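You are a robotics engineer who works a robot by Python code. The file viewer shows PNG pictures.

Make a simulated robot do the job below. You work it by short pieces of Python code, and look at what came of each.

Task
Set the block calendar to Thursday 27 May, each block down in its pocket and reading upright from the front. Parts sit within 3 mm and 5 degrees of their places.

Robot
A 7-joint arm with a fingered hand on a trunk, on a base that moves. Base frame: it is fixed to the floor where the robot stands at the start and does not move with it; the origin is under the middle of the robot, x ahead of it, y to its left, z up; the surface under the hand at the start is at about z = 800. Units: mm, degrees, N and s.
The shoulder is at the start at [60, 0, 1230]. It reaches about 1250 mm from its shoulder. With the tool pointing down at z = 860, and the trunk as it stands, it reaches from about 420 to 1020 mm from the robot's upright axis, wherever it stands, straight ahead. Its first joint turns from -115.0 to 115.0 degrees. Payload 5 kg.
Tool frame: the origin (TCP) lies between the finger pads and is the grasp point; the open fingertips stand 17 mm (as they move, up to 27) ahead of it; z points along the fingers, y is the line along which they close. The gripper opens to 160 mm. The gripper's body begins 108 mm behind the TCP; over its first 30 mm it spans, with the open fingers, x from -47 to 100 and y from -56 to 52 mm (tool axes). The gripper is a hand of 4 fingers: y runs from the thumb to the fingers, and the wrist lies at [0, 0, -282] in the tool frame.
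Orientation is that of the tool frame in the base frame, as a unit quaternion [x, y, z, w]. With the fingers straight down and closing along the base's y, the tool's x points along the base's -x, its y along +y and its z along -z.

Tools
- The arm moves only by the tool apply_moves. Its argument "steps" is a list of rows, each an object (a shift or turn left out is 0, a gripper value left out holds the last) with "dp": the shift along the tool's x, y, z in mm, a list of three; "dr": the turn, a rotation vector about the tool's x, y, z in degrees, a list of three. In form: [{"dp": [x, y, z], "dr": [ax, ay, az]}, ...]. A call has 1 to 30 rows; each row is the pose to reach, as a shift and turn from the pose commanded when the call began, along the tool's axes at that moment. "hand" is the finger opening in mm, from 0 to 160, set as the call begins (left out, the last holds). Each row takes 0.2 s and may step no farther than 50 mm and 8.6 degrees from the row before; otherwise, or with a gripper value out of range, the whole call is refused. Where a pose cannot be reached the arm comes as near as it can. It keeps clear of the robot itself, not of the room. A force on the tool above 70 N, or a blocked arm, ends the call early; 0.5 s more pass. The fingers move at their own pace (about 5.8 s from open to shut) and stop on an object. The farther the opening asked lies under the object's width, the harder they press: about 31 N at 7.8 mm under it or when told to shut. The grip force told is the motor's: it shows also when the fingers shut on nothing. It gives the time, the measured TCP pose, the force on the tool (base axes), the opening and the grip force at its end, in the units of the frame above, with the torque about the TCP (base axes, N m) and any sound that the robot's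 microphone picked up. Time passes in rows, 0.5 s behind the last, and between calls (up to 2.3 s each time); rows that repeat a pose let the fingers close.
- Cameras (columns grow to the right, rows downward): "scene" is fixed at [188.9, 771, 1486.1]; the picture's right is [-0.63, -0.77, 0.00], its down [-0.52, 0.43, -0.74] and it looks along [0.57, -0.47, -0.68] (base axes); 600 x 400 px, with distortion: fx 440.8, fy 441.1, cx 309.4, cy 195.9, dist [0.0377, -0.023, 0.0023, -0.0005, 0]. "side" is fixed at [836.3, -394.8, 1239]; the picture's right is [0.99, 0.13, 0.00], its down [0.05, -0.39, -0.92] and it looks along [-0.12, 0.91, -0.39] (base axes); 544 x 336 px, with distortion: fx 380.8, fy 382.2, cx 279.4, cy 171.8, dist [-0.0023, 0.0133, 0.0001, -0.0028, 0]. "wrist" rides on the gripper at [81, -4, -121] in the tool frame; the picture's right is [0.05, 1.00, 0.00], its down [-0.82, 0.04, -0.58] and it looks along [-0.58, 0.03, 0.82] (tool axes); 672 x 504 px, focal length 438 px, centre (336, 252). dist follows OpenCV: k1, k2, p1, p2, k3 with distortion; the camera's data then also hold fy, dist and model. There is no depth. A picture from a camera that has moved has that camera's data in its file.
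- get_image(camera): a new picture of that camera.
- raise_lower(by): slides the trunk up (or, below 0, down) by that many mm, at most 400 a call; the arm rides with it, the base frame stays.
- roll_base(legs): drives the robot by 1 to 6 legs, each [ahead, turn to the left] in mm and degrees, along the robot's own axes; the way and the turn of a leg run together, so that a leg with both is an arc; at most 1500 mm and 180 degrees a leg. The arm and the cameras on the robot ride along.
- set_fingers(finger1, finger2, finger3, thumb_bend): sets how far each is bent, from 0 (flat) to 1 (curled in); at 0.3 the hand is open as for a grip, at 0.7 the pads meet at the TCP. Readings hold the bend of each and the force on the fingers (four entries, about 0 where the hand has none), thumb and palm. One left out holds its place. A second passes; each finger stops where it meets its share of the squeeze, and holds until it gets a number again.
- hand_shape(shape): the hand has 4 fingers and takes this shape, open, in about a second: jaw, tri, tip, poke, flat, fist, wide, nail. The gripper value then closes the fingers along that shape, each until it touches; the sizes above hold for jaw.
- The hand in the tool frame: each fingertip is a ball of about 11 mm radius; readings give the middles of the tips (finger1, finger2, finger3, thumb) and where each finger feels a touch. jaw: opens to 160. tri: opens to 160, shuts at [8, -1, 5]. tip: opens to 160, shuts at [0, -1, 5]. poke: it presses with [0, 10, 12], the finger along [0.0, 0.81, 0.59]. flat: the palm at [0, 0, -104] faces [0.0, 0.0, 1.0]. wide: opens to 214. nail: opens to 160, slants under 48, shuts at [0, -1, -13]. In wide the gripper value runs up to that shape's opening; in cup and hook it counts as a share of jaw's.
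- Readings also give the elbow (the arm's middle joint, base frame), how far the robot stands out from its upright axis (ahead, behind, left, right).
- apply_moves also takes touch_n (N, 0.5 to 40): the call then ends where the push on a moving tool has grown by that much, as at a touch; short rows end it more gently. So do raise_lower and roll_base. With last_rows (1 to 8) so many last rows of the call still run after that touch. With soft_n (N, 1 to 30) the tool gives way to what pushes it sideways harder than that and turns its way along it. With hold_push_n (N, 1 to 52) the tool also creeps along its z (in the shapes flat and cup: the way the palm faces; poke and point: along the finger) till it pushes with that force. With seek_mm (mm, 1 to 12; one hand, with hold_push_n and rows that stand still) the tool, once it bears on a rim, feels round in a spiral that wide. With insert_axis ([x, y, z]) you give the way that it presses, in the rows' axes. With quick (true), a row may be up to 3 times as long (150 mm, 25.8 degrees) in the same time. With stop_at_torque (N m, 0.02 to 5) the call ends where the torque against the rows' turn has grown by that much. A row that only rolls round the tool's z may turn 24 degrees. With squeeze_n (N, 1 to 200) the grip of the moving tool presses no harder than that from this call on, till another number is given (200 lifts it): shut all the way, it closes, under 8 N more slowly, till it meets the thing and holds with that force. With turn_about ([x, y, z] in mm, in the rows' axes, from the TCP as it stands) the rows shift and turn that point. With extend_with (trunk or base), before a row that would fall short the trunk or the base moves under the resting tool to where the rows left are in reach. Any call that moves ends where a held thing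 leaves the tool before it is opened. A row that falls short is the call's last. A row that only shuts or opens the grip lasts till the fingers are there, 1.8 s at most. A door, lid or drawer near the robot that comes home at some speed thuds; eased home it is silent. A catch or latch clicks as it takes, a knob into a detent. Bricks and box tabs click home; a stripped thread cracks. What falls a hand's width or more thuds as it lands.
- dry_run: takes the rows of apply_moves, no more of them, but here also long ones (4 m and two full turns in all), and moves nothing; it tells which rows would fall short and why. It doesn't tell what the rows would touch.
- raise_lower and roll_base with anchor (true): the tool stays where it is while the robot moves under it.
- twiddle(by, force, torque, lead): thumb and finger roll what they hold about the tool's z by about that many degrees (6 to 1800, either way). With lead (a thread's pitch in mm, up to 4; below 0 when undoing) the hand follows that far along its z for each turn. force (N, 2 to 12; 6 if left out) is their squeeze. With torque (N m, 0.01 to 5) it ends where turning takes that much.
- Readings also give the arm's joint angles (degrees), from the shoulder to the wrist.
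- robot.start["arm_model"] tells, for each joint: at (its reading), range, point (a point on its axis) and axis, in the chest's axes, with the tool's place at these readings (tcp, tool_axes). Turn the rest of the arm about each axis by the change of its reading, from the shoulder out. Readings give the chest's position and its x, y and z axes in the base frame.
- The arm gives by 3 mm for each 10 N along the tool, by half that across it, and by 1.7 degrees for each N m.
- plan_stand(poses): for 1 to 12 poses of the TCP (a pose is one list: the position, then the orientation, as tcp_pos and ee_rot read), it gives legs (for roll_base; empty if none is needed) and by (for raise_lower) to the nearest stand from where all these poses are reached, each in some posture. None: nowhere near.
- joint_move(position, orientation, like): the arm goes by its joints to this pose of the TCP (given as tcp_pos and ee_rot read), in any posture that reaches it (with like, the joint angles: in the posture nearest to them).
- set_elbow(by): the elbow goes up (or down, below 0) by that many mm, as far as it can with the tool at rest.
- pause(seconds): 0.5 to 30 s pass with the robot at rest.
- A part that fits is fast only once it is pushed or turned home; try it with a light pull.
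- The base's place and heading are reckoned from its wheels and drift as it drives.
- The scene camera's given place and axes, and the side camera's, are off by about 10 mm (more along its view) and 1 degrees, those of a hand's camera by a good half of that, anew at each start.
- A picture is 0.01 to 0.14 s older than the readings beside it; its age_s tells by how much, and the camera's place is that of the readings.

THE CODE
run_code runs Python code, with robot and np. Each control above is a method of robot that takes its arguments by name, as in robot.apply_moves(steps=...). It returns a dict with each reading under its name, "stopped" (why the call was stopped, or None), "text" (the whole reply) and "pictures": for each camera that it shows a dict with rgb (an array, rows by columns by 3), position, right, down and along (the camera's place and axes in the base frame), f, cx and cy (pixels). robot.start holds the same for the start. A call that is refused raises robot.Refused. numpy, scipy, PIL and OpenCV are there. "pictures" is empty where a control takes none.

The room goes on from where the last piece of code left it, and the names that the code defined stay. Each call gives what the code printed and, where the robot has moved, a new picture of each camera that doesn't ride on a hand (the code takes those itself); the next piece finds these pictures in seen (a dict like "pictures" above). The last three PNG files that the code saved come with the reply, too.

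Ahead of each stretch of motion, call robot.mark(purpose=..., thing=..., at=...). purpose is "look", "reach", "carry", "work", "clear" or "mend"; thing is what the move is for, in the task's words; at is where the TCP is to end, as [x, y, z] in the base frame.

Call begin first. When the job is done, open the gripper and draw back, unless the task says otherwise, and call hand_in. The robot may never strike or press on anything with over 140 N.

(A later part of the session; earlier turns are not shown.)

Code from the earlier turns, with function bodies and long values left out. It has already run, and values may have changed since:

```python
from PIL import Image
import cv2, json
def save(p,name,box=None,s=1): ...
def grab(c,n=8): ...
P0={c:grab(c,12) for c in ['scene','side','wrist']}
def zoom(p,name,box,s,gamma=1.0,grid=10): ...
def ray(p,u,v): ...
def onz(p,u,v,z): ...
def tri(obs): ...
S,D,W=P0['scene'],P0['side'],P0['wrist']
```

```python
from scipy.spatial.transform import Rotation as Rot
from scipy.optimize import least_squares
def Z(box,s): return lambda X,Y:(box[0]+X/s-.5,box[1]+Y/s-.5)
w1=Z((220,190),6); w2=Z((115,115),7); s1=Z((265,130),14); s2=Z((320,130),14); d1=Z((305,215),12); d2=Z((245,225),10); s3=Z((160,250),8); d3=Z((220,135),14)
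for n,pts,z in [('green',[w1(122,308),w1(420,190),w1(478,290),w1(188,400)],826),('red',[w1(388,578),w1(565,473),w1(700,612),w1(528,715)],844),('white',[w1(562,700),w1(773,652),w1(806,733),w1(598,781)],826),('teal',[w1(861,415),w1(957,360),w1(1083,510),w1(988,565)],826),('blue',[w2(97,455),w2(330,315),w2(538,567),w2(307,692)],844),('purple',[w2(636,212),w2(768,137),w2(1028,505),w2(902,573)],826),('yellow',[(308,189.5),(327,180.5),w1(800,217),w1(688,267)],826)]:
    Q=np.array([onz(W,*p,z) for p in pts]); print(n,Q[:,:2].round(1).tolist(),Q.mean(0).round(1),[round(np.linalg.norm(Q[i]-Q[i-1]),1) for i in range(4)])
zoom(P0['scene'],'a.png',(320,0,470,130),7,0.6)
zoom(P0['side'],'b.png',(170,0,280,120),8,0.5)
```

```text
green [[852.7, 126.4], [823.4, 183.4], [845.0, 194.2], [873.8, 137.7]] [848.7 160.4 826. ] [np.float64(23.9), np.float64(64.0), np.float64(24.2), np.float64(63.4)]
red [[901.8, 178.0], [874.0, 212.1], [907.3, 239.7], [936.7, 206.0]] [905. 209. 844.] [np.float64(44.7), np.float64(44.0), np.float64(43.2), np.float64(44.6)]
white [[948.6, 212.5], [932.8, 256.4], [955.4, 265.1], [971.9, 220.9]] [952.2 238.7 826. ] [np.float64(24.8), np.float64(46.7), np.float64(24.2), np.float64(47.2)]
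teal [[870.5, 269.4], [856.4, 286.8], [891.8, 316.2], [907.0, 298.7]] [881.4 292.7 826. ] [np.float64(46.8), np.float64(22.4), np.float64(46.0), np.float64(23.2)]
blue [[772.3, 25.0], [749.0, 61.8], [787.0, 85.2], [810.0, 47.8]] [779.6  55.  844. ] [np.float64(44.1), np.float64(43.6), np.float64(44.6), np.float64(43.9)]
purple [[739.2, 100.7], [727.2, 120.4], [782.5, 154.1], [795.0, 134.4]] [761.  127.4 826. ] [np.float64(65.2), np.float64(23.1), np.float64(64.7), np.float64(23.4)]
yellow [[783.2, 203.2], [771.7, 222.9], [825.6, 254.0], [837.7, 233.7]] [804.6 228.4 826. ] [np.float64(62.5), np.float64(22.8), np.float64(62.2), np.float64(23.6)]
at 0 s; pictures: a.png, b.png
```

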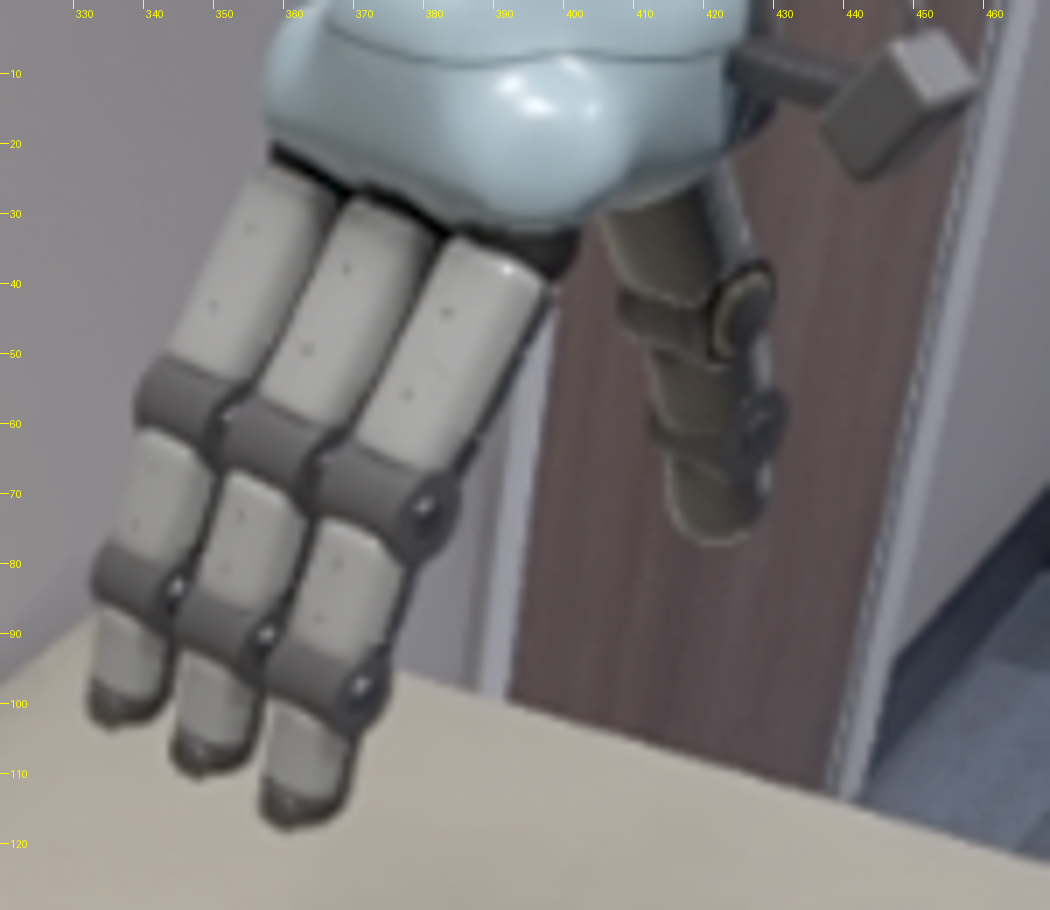

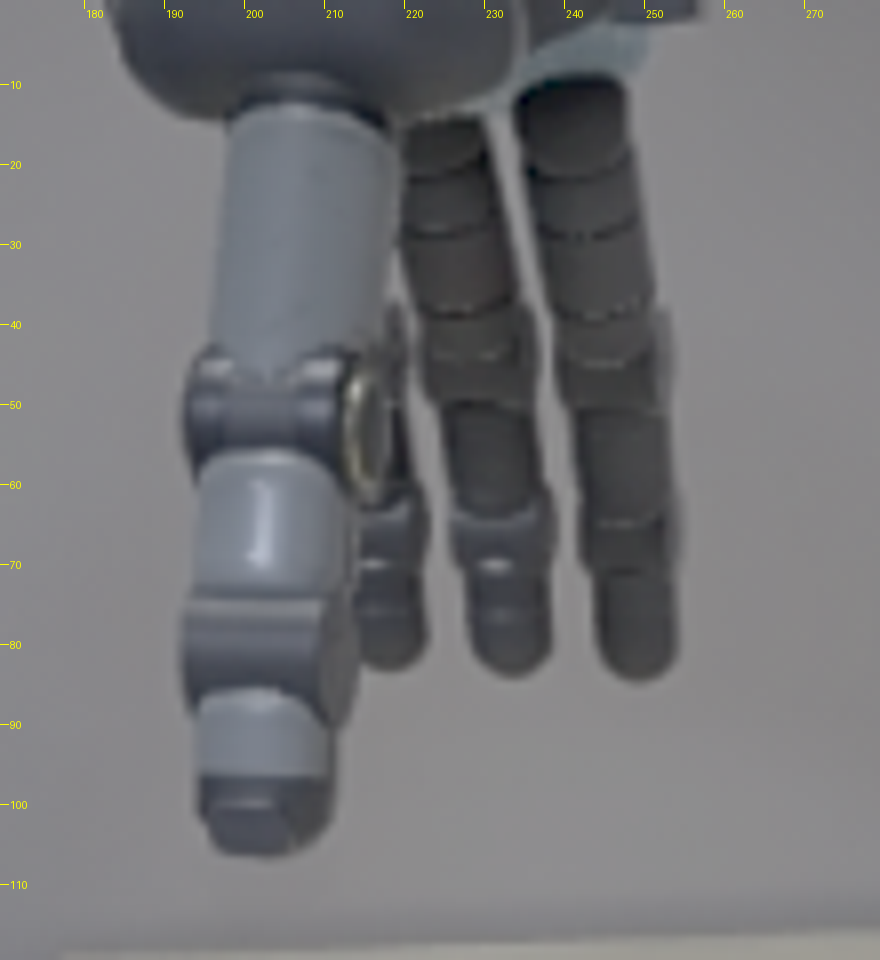

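```python
def pose(r):
    return np.array(r['tcp_pos'],float), Rot.from_quat(r['ee_rot']).as_matrix()
r0=robot.start
def camR(p): return np.array([p['right'],p['down'],p['along']],float).T
def corr(p,name,th):
    R=camR(p); q=dict(p)
    U,_,Vt=np.linalg.svd(R); R=U@Vt
    q['position']=np.array(p['position'])+R@np.array([th[name+'_t'+a] for a in 'xyz'])
    R2=R@Rot.from_rotvec(np.radians([th[name+'_r'+a] for a in 'xyz'])).as_matrix()
    q['right'],q['down'],q['along']=R2.T
    return q
def proj(p,X):
    X=np.atleast_2d(X); c=(X-p['position'])@camR(p)
    x=c[:,0]/c[:,2]; y=c[:,1]/c[:,2]
    if 'dist' in p:
        k1,k2,p1,p2,k3=p['dist']; r2=x*x+y*y; f=1+k1*r2+k2*r2**2+k3*r2**3
        x,y=x*f+2*p1*x*y+p2*(r2+2*x*x), y*f+p1*(r2+2*y*y)+2*p2*x*y
    return np.stack([p['f']*x+p['cx'],p.get('fy',p['f'])*y+p['cy']],1)
def Rz(a): return Rot.from_euler('z',a,degrees=True).as_matrix()
th={};sig={}
def par(n,v,s): th[n]=v; sig[n]=(v,s)
for c,(st,sr) in dict(scene=(8,0.8),side=(8,0.8),wrist=(4,0.45)).items():
    for a in 'xyz': par(c+'_t'+a,0,st*(1.5 if a=='z' else 1)); par(c+'_r'+a,0,sr)
for n,v in dict(green=(848.7,160.4,117),red=(905,209,39),white=(952,238.7,110),teal=(881.4,292.7,39),blue=(779.6,55,32),purple=(761,127.4,31),yellow=(804.6,228.4,30)).items():
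    for a,x in zip('xya',v): par(n+'_'+a,x,100)
for n,v in dict(zt=804,cube=43,bw=23,Lm=63,Ld=46).items(): par(n,v,30)
for n,v in dict(st_x=576,st_y=620,st_a=-7,z0=800,st_W=145,st_d1=46,st_d2=106,h1=25,h2=54).items(): par(n,v,50)
def dims(n,th):
    if n in('red','blue'): return np.array([th['cube']]*3)
    return np.array([th['Ld'] if n in('white','teal') else th['Lm'],th['bw'],th['bw']])
def bpt(n,sx,sy,sz):
    return lambda th: np.array([th[n+'_x'],th[n+'_y'],th['zt']])+Rz(th[n+'_a'])@(dims(n,th)*[sx/2,sy/2,sz])
def stp(th,x,y,z): return np.array([th['st_x'],th['st_y'],th['z0']])+Rz(th['st_a'])@np.array([x,y,z])
def spt(d,sy,h): return lambda th: stp(th,th[d] if d else 0,sy*th['st_W']/2,th[h] if h else 0)
views={'S':(S,'scene'),'D':(D,'side'),'W':(W,'wrist')}
obs=[]
def O(v,f,uv,s=0.5): obs.append((v,f,np.array(uv),s))
def OB(v,z,n,l):
    for k,XY in l: O(v,bpt(n,*k),z(*XY))
# green: local x toward +y(left), local y toward -x (front)
OB('W',w1,'green',[((-1,1,1),(122,308)),((1,1,1),(420,190)),((1,-1,1),(478,290)),((-1,-1,1),(188,400)),((1,1,0),(430,130)),((-1,1,0),(143,242))])
OB('W',w1,'white',[((-1,1,1),(562,700)),((1,1,1),(773,652)),((1,-1,1),(806,733)),((-1,-1,1),(598,781)),((1,1,0),(768,583))])
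OB('W',w1,'red',[((-1,-1,1),(388,578)),((-1,1,1),(565,473)),((1,1,1),(700,612)),((1,-1,1),(528,715)),((-1,1,0),(572,347)),((-1,-1,0),(410,443)),((1,1,0),(697,483))])
OB('W',w1,'teal',[((-1,-1,1),(861,415)),((-1,1,1),(957,360)),((1,1,1),(1083,510)),((1,-1,1),(988,565)),((-1,1,0),(946,297)),((-1,-1,0),(853,355))])
OB('W',w2,'blue',[((-1,-1,1),(97,455)),((-1,1,1),(330,315)),((1,1,1),(538,567)),((1,-1,1),(307,692)),((-1,1,0),(424,202)),((1,1,0),(607,435))])
OB('W',w2,'purple',[((-1,-1,1),(636,212)),((-1,1,1),(768,137)),((1,1,1),(1028,505)),((1,-1,1),(902,573)),((-1,1,0),(803,85))])
OB('S',s1,'white',[((1,-1,1),(163,292)),((1,1,1),(275,322)),((-1,1,1),(410,200)),((-1,-1,1),(298,158))])
OB('S',s1,'red',[((1,1,1),(430,272)),((-1,1,1),(672,293)),((-1,-1,1),(718,155)),((1,-1,1),(482,125)),((1,1,0),(437,462)),((-1,1,0),(670,485))])
OB('S',s1,'teal',[((1,1,1),(145,575)),((-1,1,1),(405,600)),((-1,-1,1),(435,510)),((1,-1,1),(178,485)),((-1,1,0),(405,692)),((1,1,0),(155,668))])
OB('S',s2,'green',[((1,-1,1),(75,420)),((1,1,1),(200,445)),((-1,1,1),(328,245)),((-1,-1,1),(208,220)),((1,1,0),(195,542))])
OB('S',s2,'blue',[((1,1,1),(742,248)),((-1,1,1),(985,290)),((-1,-1,1),(1032,155)),((1,-1,1),(795,112)),((1,1,0),(728,430)),((-1,1,0),(960,475))])
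OB('S',s2,'purple',[((1,1,1),(480,495)),((-1,1,1),(838,560)),((-1,-1,1),(865,478)),((1,-1,1),(512,418)),((1,1,0),(478,588)),((-1,1,0),(825,658))])
OB('D',d1,'red',[((-1,1,1),(462,275)),((-1,-1,1),(655,418)),((1,-1,1),(868,338)),((1,1,1),(668,200)),((-1,-1,0),(632,660)),((-1,1,0),(445,512)),((1,-1,0),(838,568))])
OB('D',d1,'white',[((1,1,1),(813,265)),((1,-1,1),(945,248)),((-1,-1,1),(1085,407)),((-1,1,1),(945,425))])
OB('D',d1,'green',[((1,1,1),(137,470)),((1,-1,1),(270,440)),((-1,-1,1),(470,688)),((-1,1,1),(325,725)),((-1,1,0),(318,852)),((-1,-1,0),(462,815))])
OB('D',d1,'teal',[((-1,1,1),(352,135)),((-1,-1,1),(440,200)),((1,-1,1),(638,125)),((1,1,1),(545,60)),((-1,-1,0),(435,310))])
OB('D',d2,'blue',[((-1,1,1),(200,597)),((-1,-1,1),(313,778)),((1,-1,1),(578,695)),((1,1,1),(452,522)),((-1,-1,0),(315,998)),((1,-1,0),(570,912))])
OB('D',d2,'purple',[((-1,1,1),(137,462)),((-1,-1,1),(187,540)),((1,-1,1),(532,442)),((1,1,1),(472,368))])
OB('D',d2,'yellow',[((-1,1,1),(447,153)),((-1,-1,1),(497,210)),((1,-1,1),(795,143)),((1,1,1),(740,87)),((-1,-1,0),(493,318))])
for k,a,b in [(('st_d2',1,'h2'),(169,295.5),(281.5,144.5)),(('st_d2',-1,'h2'),(246.5,258.3),(268.3,162.3)),(('st_d1',-1,'h2'),(262,280.3),(246.6,160.3)),(('st_d1',1,'h2'),(182,321.3),(262.3,142.8)),((0,-1,'h1'),(276,309),(231.3,168.6)),((0,1,'h1'),(196,353),(248.3,151.2)),((0,-1,0),(276.5,317),(231.5,177.3)),(('st_d1',-1,'h1'),s3(832,335),d3(380,500))]:
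    O('S',spt(*k),a);O('D',spt(*k),b)
O('D',spt('st_d2',-1,0),d3(685,660)); O('S',spt('st_d1',1,'h1'),s3(207,660))
p,R=pose(r0); tips=[p+R@np.array(t) for t in r0['fingertips']]
s4=Z((320,0),7); d4=Z((170,0),8)
for t,a,b in zip(tips,[(303,786),(213,735),(127,688),(716,500)],[(388,633),(511,638),(637,642),(265,795)]):
    O('S',(lambda th,t=t:t),s4(*a),1.5); O('D',(lambda th,t=t:t),d4(*b),1.2)
def solve(th,obs,free=None,extra=None):
    keys=free or list(th)
    def f(x):
        t=dict(th); t.update(zip(keys,x))
        cs={k:corr(p,n,t) for k,(p,n) in views.items()}
        r=[(proj(cs[v],g(t))[0]-uv)/s for v,g,uv,s in obs]
        r.append([(t[k]-sig[k][0])/sig[k][1] for k in keys])
        if extra: r.append(extra(t,cs))
        return np.concatenate(r)
    s=least_squares(f,[th[k] for k in keys],loss='soft_l1')
    t=dict(th); t.update(zip(keys,s.x))
    sd=np.sqrt(np.diag(np.linalg.inv(s.jac.T@s.jac)))
    return t,dict(zip(keys,sd)),s.fun
th,sd,res=solve(th,obs,extra=lambda t,cs:[(t['zt']-t['z0']-3)/2])
print({k:(round(v,2),round(sd[k],2)) for k,v in th.items()}.__repr__().replace('np.float64',''))
print(np.sqrt(np.mean(res[:2*len(obs)]**2)), res[2*len(obs)-16:2*len(obs)].round(1))
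Sc=corr(S,'scene',th)
def toS(X,th=None):
    th=th or globals()['th']; return Rz(th['st_a']).T@(X-np.array([th['st_x'],th['st_y'],th['z0']]))
for n,pts,h in [('L',[(182,347),(380,250),(463,397),(260,497)],'h2'),('R',[(447,217),(632,128),(722,267),(535,360)],'h2'),('day',[(275,675),(487,558),(535,650),(322,767)],'h1'),('month',[(547,530),(812,390),(868,472),(598,617)],'h1')]:
    print(n,[toS(onz(Sc,*s3(*q),th['z0']+th[h]))[:2].round(1).tolist() for q in pts])
```

```text
{'scene_tx': ((-7.5), (4.5)), 'scene_rx': ((0.53), (0.28)), 'scene_ty': ((-4.93), (4.08)), 'scene_ry': ((-0.17), (0.3)), 'scene_tz': ((-6.25), (8.53)), 'scene_rz': ((0.56), (0.23)), 'side_tx': ((-2.11), (3.92)), 'side_rx': ((-0.32), (0.18)), 'side_ty': ((1.28), (2.79)), 'side_ry': ((-0.05), (0.28)), 'side_tz': ((0.29), (7.22)), 'side_rz': ((-0.41), (0.2)), 'wrist_tx': ((0.06), (2.79)), 'wrist_rx': ((0.05), (0.26)), 'wrist_ty': ((2.96), (2.63)), 'wrist_ry': ((0.16), (0.29)), 'wrist_tz': ((5.46), (2.09)), 'wrist_rz': ((-0.14), (0.27)), 'green_x': ((849.4), (2.61)), 'green_y': ((162.99), (2.81)), 'green_a': ((117.36), (0.51)), 'red_x': ((902.96), (3.03)), 'red_y': ((211.06), (2.86)), 'red_a': ((39.42), (0.55)), 'white_x': ((950.83), (3.48)), 'white_y': ((240.4), (3.03)), 'white_a': ((110.6), (0.78)), 'teal_x': ((881.3), (2.81)), 'teal_y': ((293.32), (2.93)), 'teal_a': ((40.4), (0.67)), 'blue_x': ((780.66), (2.25)), 'blue_y': ((60.1), (3.13)), 'blue_a': ((32.08), (0.48)), 'purple_x': ((763.18), (1.99)), 'purple_y': ((130.36), (2.76)), 'purple_a': ((31.77), (0.51)), 'yellow_x': ((804.94), (2.2)), 'yellow_y': ((229.78), (2.82)), 'yellow_a': ((29.95), (1.15)), 'zt': ((807.11), (3.47)), 'cube': ((42.73), (0.47)), 'bw': ((22.85), (0.3)), 'Lm': ((63.17), (0.72)), 'Ld': ((45.43), (0.62)), 'st_x': ((583.45), (2.57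)), 'st_y': ((619.09), (4.35)), 'st_a': ((-6.5), (0.37)), 'z0': ((805.46), (3.57)), 'st_W': ((147.46), (1.73)), 'st_d1': ((45.15), (0.87)), 'st_d2': ((105.83), (1.4)), 'h1': ((25.52), (1.21)), 'h2': ((56.37), (1.26))}
0.4879675845630602 [-0.1  0.1  0.3  0.   0.2  0.2  0.3  0.1  0.1  0.1  0.3  0.   0.1 -0.2
 -0.1 -0.3]
L [[98.3, 53.0], [98.5, 7.5], [52.9, 8.1], [53.7, 53.1]]
R [[98.7, -8.5], [98.5, -53.9], [52.6, -53.2], [53.0, -8.6]]
day [[33.9, 63.6], [34.9, 15.4], [9.2, 16.2], [9.0, 63.5]]
month [[34.0, 1.8], [33.9, -62.7], [8.4, -62.8], [8.9, 1.8]]
at 0 s; pictures: none, as the robot has not moved
```

```python
robot.mark(purpose="reach",thing="blue digit block (7)",at=[781,60,843])
r=robot.hand_shape(shape='tip'); print(r['text'])
Wc=corr(W,'wrist',th);Dc=corr(D,'side',th)
print('wall',[onz(Wc,u,v,th['z0']).round(0) for u,v in[(105,381),(538,310)]],[onz(Sc,u,v,th['z0']).round(0) for u,v in[(0,345),(265,139)]],[onz(Dc,u,v,th['z0']).round(0) for u,v in[(309,116),(497,335)]])
print('front edge',[onz(Sc,u,v,th['z0']).round(0) for u,v in[(517,137),(371,399)]])
print('tray',[onz(Wc,u,v,th['z0']+10).round(0) for u,v in[(288,36),(118,160),(294,341),(439,273)]])
print(tri([(Wc,288,41),(Dc,222,253),(Sc,387,204)]),tri([(Wc,123,160),(Dc,272,329.5),(Sc,397,150)]))
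```

```text
time_s: 0.9
tcp_pos: [651.2, 225.1, 1121.2]
ee_rot: [0.0, 1.0, 0.0, 0.0]
wrist_force: [-0.4, -0.2, 0.1]
moment: [0.02, -0.01, 0.01]
grip_width: 160.0
finger_force: 0.0
shape: tip
bend: [0.03, 0.3, 0.03, 0.25]
finger forces: [0.1, 0.1, 0.1, 0.1, 0.0, 0.0]
fingertips: [[30.5, 123.1, -14.0], [-0.5, 89.7, 7.2], [-30.0, 122.4, -14.0], [-0.3, -93.0, 4.1]]
joint angles: [-2.8, 26.6, 23.1, 104.7, -13.0, 51.3, -58.2]
elbow: [320.1, 30.4, 1657.7]
trunk travel left (down, up): [-585.0, 405.0]
robot x, y, heading: [-2.0, 2.0, 0.1]
stands out: [719.0, 310.0, 363.0, 350.0]
chest position: [-0.1, -0.3, 1229.2]
chest axes: [[1.0, 0.0, -0.0001], [0.0, 1.0, -0.0001], [0.0001, 0.0001, 1.0]]
wall [array([1141., -100.,  805.]), array([960., 515., 805.])] [array([835., 934., 805.]), array([1044.,  240.,  805.])] [array([ 746., 1237.,  805.]), array([1095.,   58.,  805.])]
front edge [array([ 609., -285.,  805.]), array([367., 519., 805.])]
tray [array([643., 184., 815.]), array([769.,   8., 815.]), array([1027.,  190.,  815.]), array([897., 367., 815.])]
(array([647.6, 184.3, 813.4]), [0.6, 1.7, 1.4]) (array([770.2,  13.5, 814.3]), [1.0, 0.9, 0.6])
at 1 s; pictures: scene, side
```

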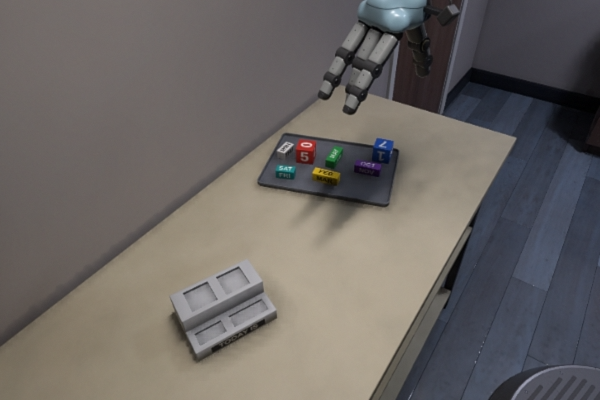

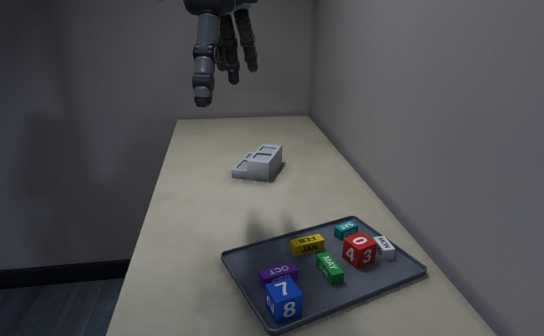

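```python
from scipy.spatial.transform import Slerp
def tool(az,tilt):
    # tool x has azimuth az; tilt>0: the hand leans toward az (camera low), tilt<0: leans away from az (camera high)
    return Rz(az)@Rot.from_euler('y',tilt,degrees=True).as_matrix()@np.diag([1.,-1,-1])
cmd=[np.array(r0['tcp_pos'],float),Rot.from_quat(r0['ee_rot']).as_matrix()]
def rows(poses):
    p0,R0=cmd
    return [dict(dp=(R0.T@(p-p0)).round(3).tolist(),dr=np.degrees(Rot.from_matrix(R0.T@R).as_rotvec()).round(3).tolist()) for p,R in poses]
am=r0['arm_model']; chest=np.array(r0['chest position'])
def fk(q,full=False):
    R=np.eye(3);t=np.zeros(3);pts=[]
    for qi,a,pt,ax in zip(q,am['at'],am['point'],am['axis']):
        pts.append(R@np.array(pt)+t+chest)
        Ri=Rot.from_rotvec(np.radians(qi-a)*np.array(ax)).as_matrix(); ti=np.array(pt)-Ri@np.array(pt)
        t=R@ti+t;R=R@Ri
    out=(R@np.array(am['tcp'])+t+chest,R@np.array(am['tool_axes']).T)
    return out+(pts,) if full else out
def ik(p,R,q0):
    lo,hi=np.array(am['range']).T
    def f(q):
        a,B=fk(q); return np.r_[a-p,np.degrees(Rot.from_matrix(R.T@B).as_rotvec())*5,(q-q0)*0.02]
    s=least_squares(f,np.clip(q0,lo+.01,hi-.01),bounds=(lo,hi)); return s.x,np.linalg.norm(s.fun[:6])
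def lin(a,b,n):
    sl=Slerp([0,1],Rot.from_matrix([a[1],b[1]])); return [(a[0]+(b[0]-a[0])*t,sl(t).as_matrix()) for t in np.linspace(0,1,n+1)[1:]]
def at(c,R,zf=14): return (np.array(c,float)-R@np.array([0,-1,zf]),R)
A=th['st_a']
up=lambda P,h:(P[0]+[0,0,h],P[1])
gB=at([780.7,60,830],tool(122,18)); pB=at(stp(th,75.6,-30.7,74),tool(A,-72))
gG=at([849.4,163,820],tool(27.4,23)); pG=at(stp(th,21.6,-30.5,34),tool(A,-67))
gW=at([950.8,240.4,822],tool(20.6,-30)); pW=at(stp(th,21.6,39.7,38),tool(A,-30))
seq=[('gB',gB),('gB+',up(gB,100)),('pB+',up(pB,60)),('pB',pB),('gG+',up(gG,100)),('gG',gG),('pG+',up(pG,80)),('pG',pG),('gW',gW),('pW',pW)]
q=np.array(am['at']);prev=tuple(cmd);allp=[]
for n,Pn in seq:
    for x in lin(prev,Pn,12): q,e=ik(*x,q)
    allp+=lin(prev,Pn,3)
    print(n,Pn[0].round(),q.round(),round(e,1),'wrist',fk(q,1)[2][5].round(),'elbow',fk(q,1)[2][3].round());prev=Pn
print(robot.dry_run(steps=rows(allp))['text'])
```

```text
gB [779.  64. 843.] [-21.  54. -12.  98. -18.  24.  -2.] 0.0 wrist [ 733.  138. 1111.] elbow [ 465.  141. 1488.]
gB+ [779.  64. 943.] [-20.  45. -11.  99. -18.  31.  -5.] 0.0 wrist [ 733.  138. 1211.] elbow [ 422.  121. 1553.]
pB+ [642. 581. 944.] [-60.  61.   4.  94.  76. -68.  64.] 0.0 wrist [ 376.  611. 1031.] elbow [ 289.  397. 1432.]
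pB [642. 581. 884.] [-60.  67.   4.  91.  75. -68.  67.] 0.0 wrist [376. 611. 971.] elbow [ 296.  414. 1382.]
gG+ [855. 165. 933.] [  0.  76.  41.  45. 138. -93. -88.] 0.0 wrist [ 952.  215. 1192.] elbow [ 552.   24. 1322.]
gG [855. 165. 833.] [ -1.  83.  39.  41. 137. -88. -89.] 0.0 wrist [ 952.  215. 1092.] elbow [ 559.   36. 1256.]
pG+ [589. 587. 925.] [-54.  62.  17.  97.  75. -74.  63.] 0.0 wrist [ 331.  616. 1035.] elbow [ 322.  376. 1431.]
pG [589. 587. 845.] [-55.  70.  16.  92.  72. -74.  66.] 0.0 wrist [331. 616. 955.] elbow [ 330.  400. 1364.]
gW [945. 237. 834.] [-16.  63.  -3.  80.  37.   9.  50.] 0.0 wrist [ 813.  187. 1078.] elbow [ 506.  124. 1419.]
pW [602. 656. 856.] [-91.  79. -58.  79.  49.  36. 131.] 0.0 wrist [ 462.  672. 1100.] elbow [  87.  494. 1305.]
Traceback (most recent call last):
  File "code8", line 38, in <module>
    print(robot.dry_run(steps=rows(allp))['text'])
          ~~~~~~~~~~~~~^^^^^^^^^^^^^^^^^^
Refused: row 30 goes too far
at 1 s; pictures: scene, side
```

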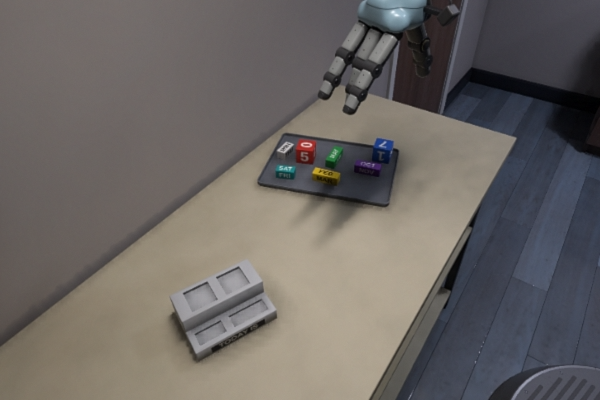

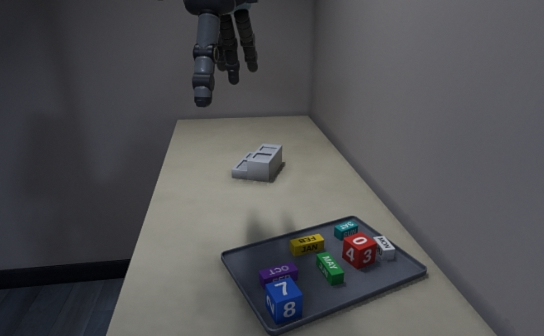

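```python
print(robot.dry_run(steps=rows(allp[:24]))['text'])
P1={c:grab(c,6) for c in ['scene','side','wrist']}
save(P1['wrist'],'a.png',None,1.5)
```

```text
every row is in reach
fingertips at the last pose, as now bent (base frame): [[573.0, 465.0, 878.0], [584.0, 497.0, 842.0], [550.0, 467.0, 823.0], [602.0, 679.0, 843.0]]
at 1 s; pictures: scene, side, a.png
```

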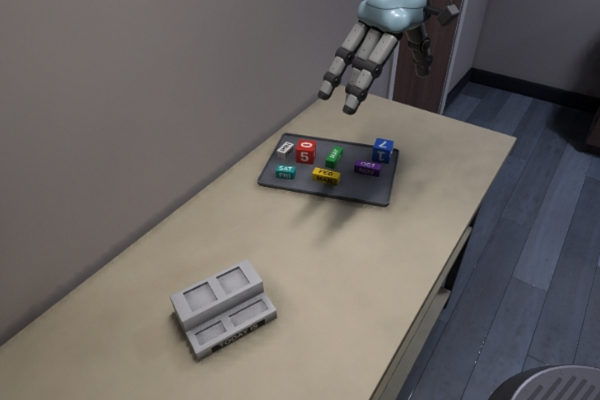

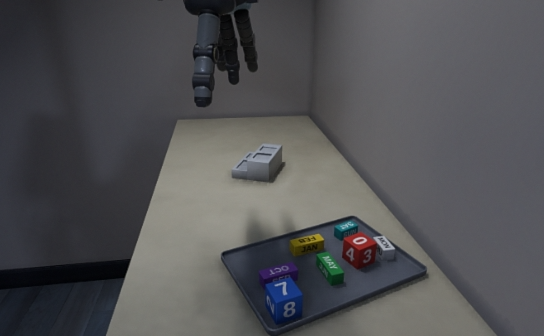

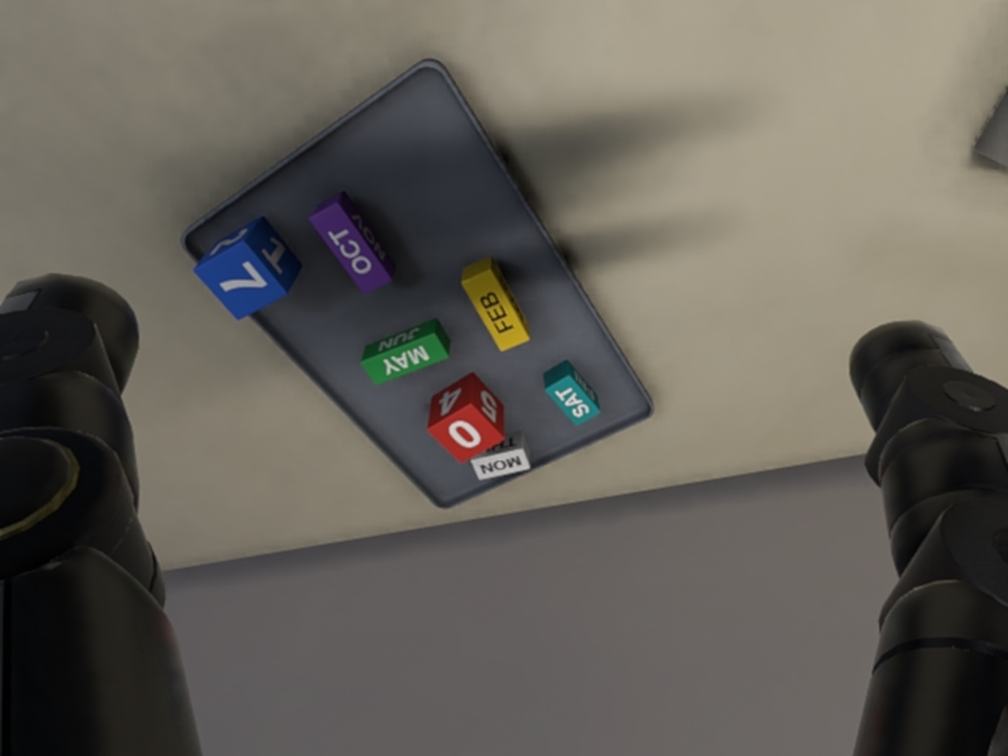

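```python
from scipy.ndimage import gaussian_filter1d
def path(wps,n=None,vmax=42,wmax=7.5,blend=12):
    # smooth path from the commanded pose through the way points, eased at both ends
    pts=[tuple(cmd)];prev=tuple(cmd)
    for w in wps:
        L=max(np.linalg.norm(w[0]-prev[0]),np.degrees(Rot.from_matrix(prev[1].T@w[1]).magnitude())*vmax/wmax)
        pts+=lin(prev,w,max(int(L),4));prev=w
    X=np.array([p for p,_ in pts]);Q=Rot.from_matrix([R for _,R in pts]).as_quat()
    for i in range(1,len(Q)):
        if Q[i]@Q[i-1]<0:Q[i]*=-1
    Y=np.c_[X,Q]
    if len(wps)>1 and blend:
        k=4*blend; Y=gaussian_filter1d(np.r_[np.repeat(Y[:1],k,0),Y,np.repeat(Y[-1:],k,0)],blend,axis=0,mode='nearest')
    Rr=Rot.from_quat(Y[:,3:])
    ds=np.maximum(np.linalg.norm(np.diff(Y[:,:3],axis=0),axis=1)/vmax,np.degrees((Rr[:-1].inv()*Rr[1:]).magnitude())/wmax)+1e-9
    s=np.r_[0,np.cumsum(ds)]
    def prof(n):
        i=np.arange(n); return np.minimum(1,np.minimum(i+1,n-i)/3.)
    m=n or 1
    while prof(m).sum()<s[-1]: m+=1
    v=prof(m); t=np.cumsum(v)/v.sum()*s[-1]
    Yi=np.array([np.interp(t,s,Y[:,j]) for j in range(7)]).T
    out=[(y[:3],Rot.from_quat(y[3:]).as_matrix()) for y in Yi]; out[-1]=wps[-1]
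    return out
def brief(r): 
    print({k:r.get(k) for k in ['stopped','time_s','tcp_pos','ee_rot','wrist_force','moment','grip_width','finger_force','finger forces','fingertips','joint angles','chest position']})
    for k in r:
        if k not in r0 : print('  ',k,r[k])
def run(ps,**kw):
    global last
    assert len(ps)<=30,len(ps)
    r=robot.apply_moves(steps=rows(ps),**kw); last=r
    if r['stopped']: cmd[:]=pose(r); print(r['text'])
    else: cmd[:]=ps[-1]; brief(r)
    p,R=pose(r); print('err',(p-ps[-1][0]).round(2),np.degrees(Rot.from_matrix(R@ps[-1][1].T).as_rotvec()).round(2))
    return r
def go(wps,n=None,hold=0,vmax=42,wmax=7.5,blend=12,**kw):
    ps=path(wps,n,vmax,wmax,blend); return run(ps+[ps[-1]]*hold,**kw)
back=lambda P,d:(P[0]-P[1][:,2]*d,P[1])
robot.mark(purpose="reach",thing="blue digit block (7)",at=gB[0].round().tolist())
r=go([back(gB,120),back(gB,60)],n=16,hand=64)
W2=grab('wrist',6); rW2=robot.get_image(camera='wrist'); S2=grab('scene',6); D2=grab('side',6)
save(W2,'a.png',None,1.8); brief(rW2)
```

```text
{'stopped': None, 'time_s': 4.6, 'tcp_pos': [768.0, 80.7, 901.0], 'ee_rot': [0.478, 0.864, -0.076, 0.135], 'wrist_force': [0.2, 0.2, 0.0], 'moment': [0.0, -0.01, 0.0], 'grip_width': 63.7, 'finger_force': 0.0, 'finger forces': [0.0, 0.1, 0.0, 0.1, 0.0, 0.0], 'fingertips': [[30.8, 123.3, -15.2], [0.2, 41.7, 5.9], [-30.2, 124.1, -14.9], [-0.1, -44.8, 4.4]], 'joint angles': [-19.5, 47.9, -8.7, 100.1, -22.6, 28.7, 1.5], 'chest position': [-0.2, -0.3, 1229.2]}
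   joints allow a turn about the tool's z of [240.0, -200.0]
err [-1.43  0.78  0.62] [0.07 0.2  0.07]
{'stopped': None, 'time_s': None, 'tcp_pos': None, 'ee_rot': None, 'wrist_force': None, 'moment': None, 'grip_width': None, 'finger_force': None, 'finger forces': None, 'fingertips': None, 'joint angles': None, 'chest position': None}
   taken
at 5 s; pictures: scene, side, a.png
```

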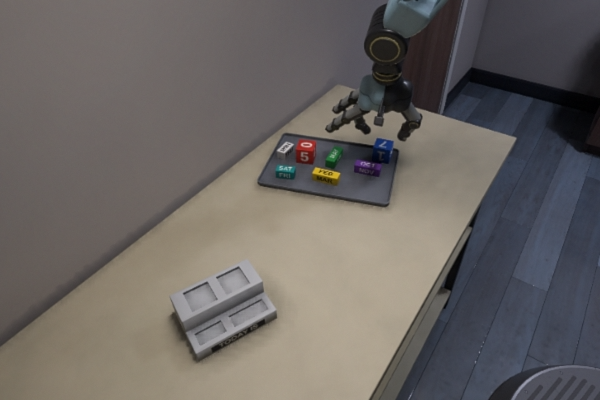

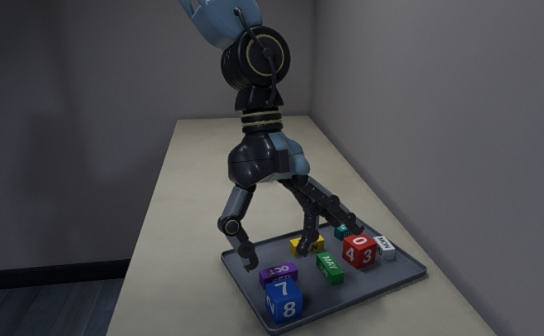

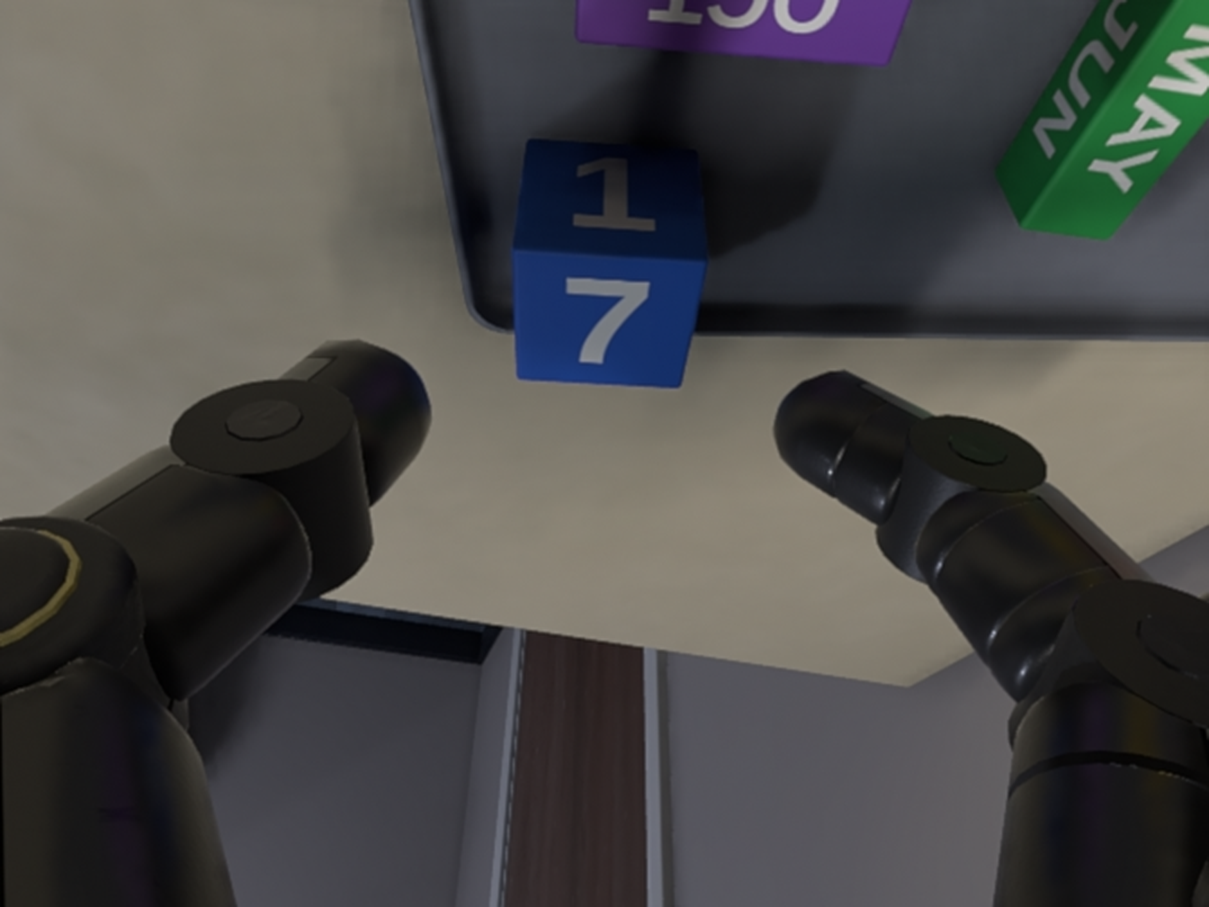

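```python
from scipy.ndimage import map_coordinates, gaussian_filter
from PIL import ImageDraw
import itertools
# --- generic edge based fitting -------------------------------------------
def box_frame(n,t):
    if n in custom: return custom[n](t)
    d=dims(n,t); return np.array([t[n+'_x'],t[n+'_y'],t['zt']+d[2]/2]),Rz(t[n+'_a']),d
custom={}
def box_edges(n):
    out=[]
    for ax in range(3):
        o=[i for i in range(3) if i!=ax]
        for s0,s1_ in itertools.product((-1,1),(-1,1)):
            a=np.zeros(3);a[o[0]]=s0;a[o[1]]=s1_;b=a.copy();a[ax]=-1;b[ax]=1
            def f(t,a=a,b=b):
                c,R,d=box_frame(n,t); return np.array([c+R@(a*d/2),c+R@(b*d/2)])
            out.append(f)
    return out
def hit_box(o,X,fr,sh=0.25):
    c,R,d=fr; o2=R.T@(o-c); D_=(X-o)@R
    with np.errstate(divide='ignore',invalid='ignore'):
        t1=(-d/2+sh-o2)/D_; t2=(d/2-sh-o2)/D_
    tn=np.minimum(t1,t2).max(1); tf=np.maximum(t1,t2).min(1)
    return (tn<tf)&(tn<1)&(tf>0)
def find_edges(v,edges,occ,t,rng=3,mask=None,step=4,minc=4,trim=3):
    p,nm=views[v]; c=corr(p,nm,t); im=p['rgb'].astype(float); H,Wd=im.shape[:2]; out=[]
    for f in edges:
        E=f(t)
        if ((E-c['position'])@c['along']).min()<10: continue
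        uv=proj(c,E); L=np.linalg.norm(uv[1]-uv[0])
        if L<2*trim+2 or L>2000: continue
        s=np.linspace(trim/L,1-trim/L,max(2,int(L/step))); X=E[0]+s[:,None]*(E[1]-E[0]); U=proj(c,X)
        ok=(U[:,0]>rng+2)&(U[:,0]<Wd-rng-3)&(U[:,1]>rng+2)&(U[:,1]<H-rng-3)
        for fr in occ: ok&=~hit_box(c['position'],X,fr)
        d=(uv[1]-uv[0])/L; nrm=np.array([-d[1],d[0]]); ks=np.arange(-rng-1,rng+1.01,.25); pts=[]
        for u in U[ok]:
            if mask is not None and mask[int(u[1]),int(u[0])]: continue
            G=u+ks[:,None,None]*nrm+np.arange(-1.5,1.6,1)[None,:,None]*d
            pr=np.stack([map_coordinates(im[...,ch],[G[...,1],G[...,0]],order=1,mode='nearest').mean(1) for ch in range(3)],1)
            g=np.linalg.norm(gaussian_filter1d(pr,2.5,axis=0,order=1,mode='nearest'),axis=1)*4
            i=4+np.argmax(g[4:-4])
            if g[i]<minc or g[i]<g[i-1] or g[i]<g[i+1]: continue
            k=ks[i]+.25*.5*(g[i-1]-g[i+1])/(g[i-1]-2*g[i]+g[i+1]-1e-9); pts.append(u+k*nrm)
        if len(pts)>=2: out.append((v,f,np.array(pts)))
    return out
EO={}
def eres(t,cs,only=None):
    r=[]
    for k,l in EO.items():
        if only and k not in only: continue
        for v,f,pts in l:
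            uv=proj(cs[v],f(t)); d=uv[1]-uv[0]; d/=np.linalg.norm(d)
            r.append(((pts-uv[0])@[-d[1],d[0]])/0.6)
    return np.concatenate(r)
def overlay(v,edges,occ,t,name,box=None,s=2,gamma=0.7,pts=True):
    p,nm=views[v]; c=corr(p,nm,t); H,Wd=p['rgb'].shape[:2]; box=box or (0,0,Wd,H)
    im=zoom(p,name,box,s,gamma,grid=20 if s>3 else 50); d=ImageDraw.Draw(im); T=lambda u:((u[0]-box[0]+.5)*s,(u[1]-box[1]+.5)*s)
    for f in edges:
        E=f(t)
        if ((E-c['position'])@c['along']).min()<10: continue
        X=E[0]+np.linspace(0,1,41)[:,None]*(E[1]-E[0]); ok=np.ones(41,bool)
        for fr in occ: ok&=~hit_box(c['position'],X,fr)
        U=proj(c,X)
        for i in range(0,40,2):
            if ok[i] and ok[i+1]: d.line([T(U[i]),T(U[i+1])],fill=(255,255,0))
    if pts:
        for l in EO.values():
            for vv,f,ps in l:
                if vv==v:
                    for u in ps: x,y=T(u); d.ellipse([x-1,y-1,x+1,y+1],fill=(255,0,255))
    im.save(name)
def show(t,sd,keys=None): print(', '.join(f"{k}={t[k]:.2f}({sd[k]:.2f})" for k in (keys or sd)))
W2=grab('wrist',6); views['W2']=(W2,'wrist'); wz=Z((0,0),1.8)
OB('W2',wz,'blue',[((-1,1,1),(513,249)),((1,1,1),(708,258)),((1,-1,1),(682,387)),((-1,-1,1),(516,379)),((-1,1,0),(527,139)),((1,1,0),(697,150))])
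OB('W2',wz,'green',[((-1,1,1),(1021,229)),((-1,-1,1),(1108,239)),((-1,1,0),(995,172))])
OB('W2',wz,'purple',[((-1,-1,1),(577,41)),((1,-1,1),(889,66))])
zc=lambda t,cs:[(t['zt']-t['z0']-3)/2]
th,sd,res=solve(th,obs,extra=zc)
names=['green','red','white','teal','blue','purple','yellow']
BE=sum([box_edges(n) for n in names],[])
for it in range(2):
    occ=[box_frame(n,th) for n in names]
    for v,rg in [('W',2),('W2',3),('S',1.5),('D',1.5)]: EO[v]=find_edges(v,BE,occ,th,rg,step=5 if v!='W2' else 8)
    th,sd,res=solve(th,obs,extra=lambda t,cs:np.r_[zc(t,cs),eres(t,cs)])
show(th,sd)
overlay('W2',BE,occ,th,'a.png',(250,0,672,260),3)
zoom(D2,'b.png',(190,10,400,300),4,0.6)
print(W2['position'],camR(W2),rW2['taken'],rW2['text'])
```

```text
scene_tx=-7.47(3.50), scene_rx=0.65(0.18), scene_ty=-3.78(3.12), scene_ry=-0.08(0.20), scene_tz=-4.25(3.47), scene_rz=0.50(0.18), side_tx=-2.25(2.30), side_rx=-0.41(0.12), side_ty=0.75(1.81), side_ry=-0.07(0.21), side_tz=-3.28(1.93), side_rz=-0.40(0.13), wrist_tx=-2.21(0.86), wrist_rx=-0.10(0.09), wrist_ty=1.47(1.13), wrist_ry=0.16(0.18), wrist_tz=5.48(1.09), wrist_rz=-0.22(0.17), green_x=849.69(0.92), green_y=160.45(1.30), green_a=117.09(0.25), red_x=903.19(1.08), red_y=208.64(1.53), red_a=39.43(0.42), white_x=951.04(1.25), white_y=238.17(1.75), white_a=110.64(0.61), teal_x=881.36(1.19), teal_y=290.95(1.59), teal_a=40.05(0.53), blue_x=780.70(0.74), blue_y=57.70(0.97), blue_a=31.67(0.28), purple_x=763.32(0.76), purple_y=127.64(0.97), purple_a=31.26(0.27), yellow_x=805.00(0.97), yellow_y=226.95(1.23), yellow_a=29.07(0.47), zt=806.75(1.37), cube=43.04(0.14), bw=22.96(0.08), Lm=63.01(0.20), Ld=45.41(0.33), st_x=583.24(2.26), st_y=616.85(1.79), st_a=-6.46(0.30), z0=805.15(1.67), st_W=147.27(0.82), st_d1=45.10(0.74), st_d2=105.74(0.92), h1=25.59(1.20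), h2=56.35(1.14)
[704.8 175.  991. ] [[ 0.8206  0.3547  0.4481]
 [ 0.5712 -0.4833 -0.6635]
 [-0.0188  0.8004 -0.5992]]  taken
at 5 s; pictures: a.png, b.png
```

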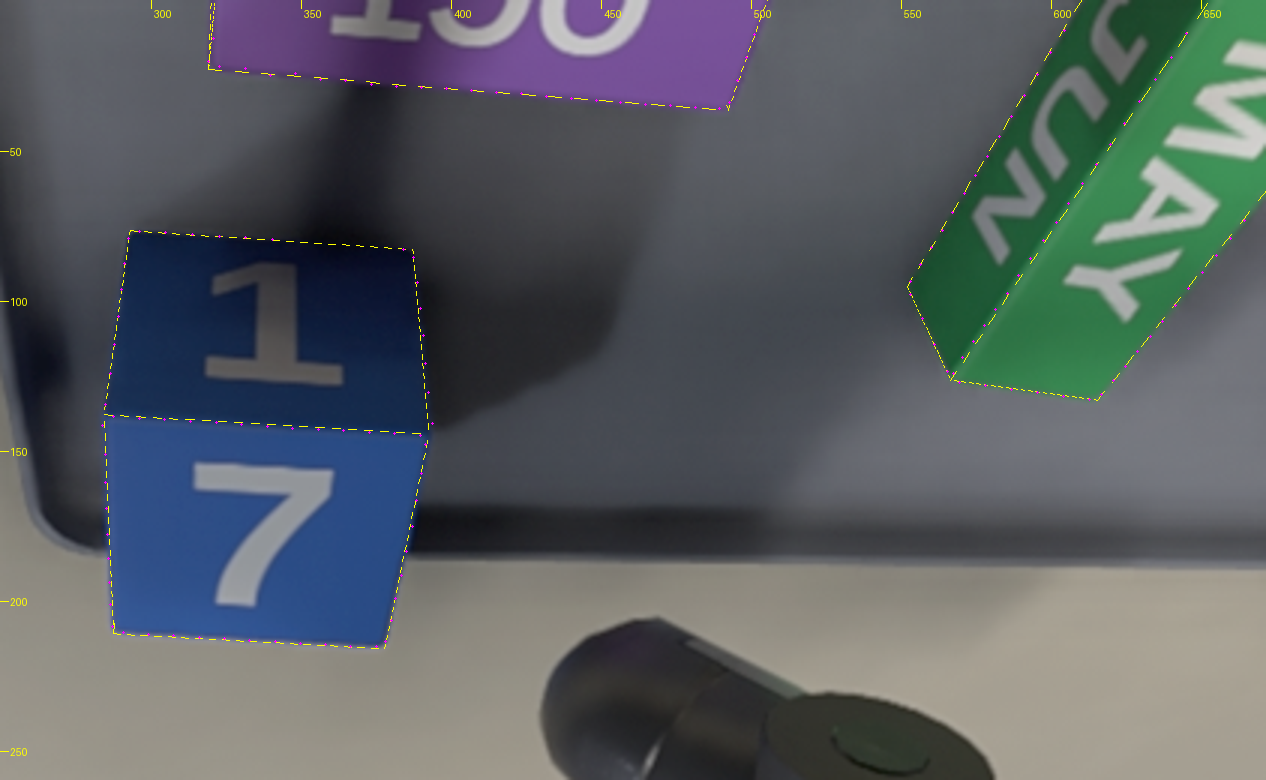

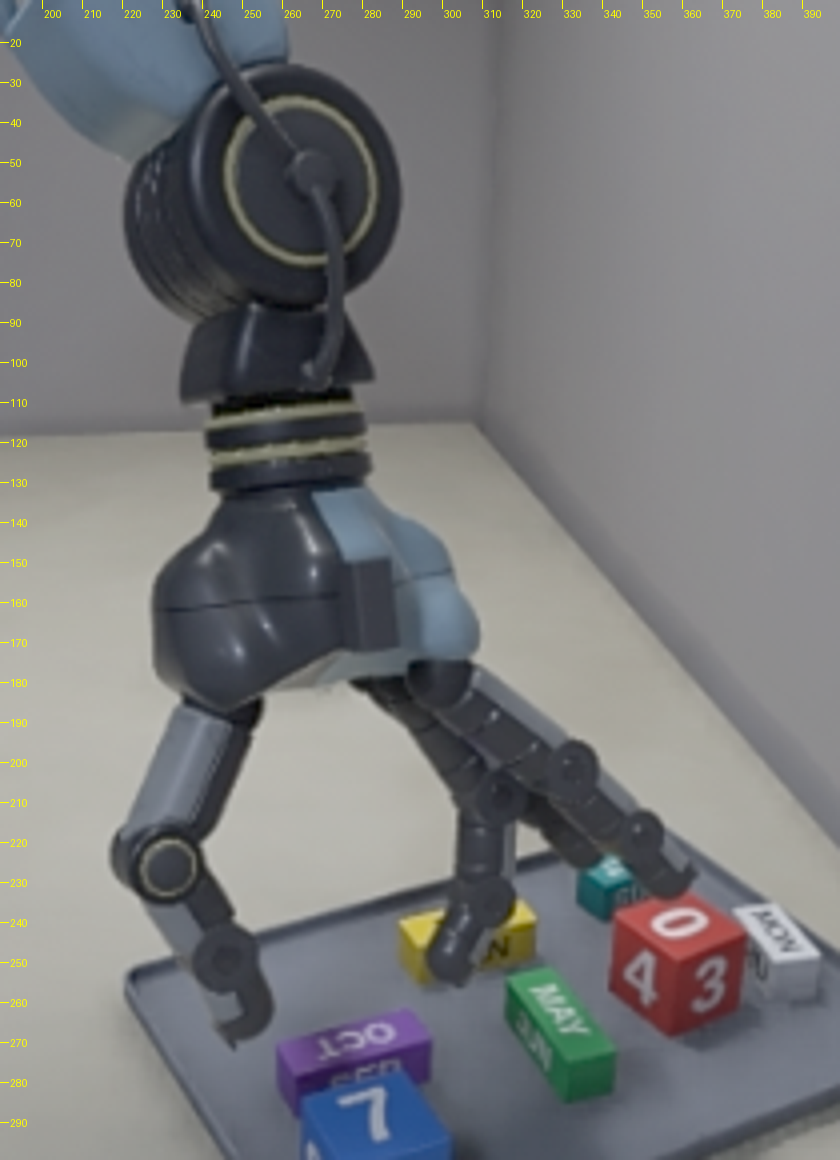

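```python
def draw_tips(v,r,name,box,s=3,gamma=0.55):
    p,nm=views[v]; c=corr(p,nm,th); im=zoom(p,name,box,s,gamma,grid=50); d=ImageDraw.Draw(im); T=lambda u:((u[0]-box[0]+.5)*s,(u[1]-box[1]+.5)*s)
    pp,R=pose(r)
    for i,t in enumerate(r['fingertips']):
        X=pp+R@np.array(t); w=X-c['position']; L=np.linalg.norm(w); w/=L; a=np.cross(w,[0,0,1.]);a/=np.linalg.norm(a);b=np.cross(w,a)
        rad=11 if i<3 else 13
        an=np.linspace(0,2*np.pi,60)[:,None]
        for u in proj(c,X-w*rad**2/L+rad*np.sqrt(1-(rad/L)**2)*(np.cos(an)*a+np.sin(an)*b)): x,y=T(u); d.ellipse([x-1,y-1,x+1,y+1],fill=(255,255,0))
    im.save(name)
rr2=last
draw_tips('W2',last,'a.png',(120,160,560,330),3)
views['D2']=(D2,'side'); draw_tips('D2',last,'b.png',(210,190,380,290),7)
```

```text
at 5 s; pictures: a.png, b.png
```

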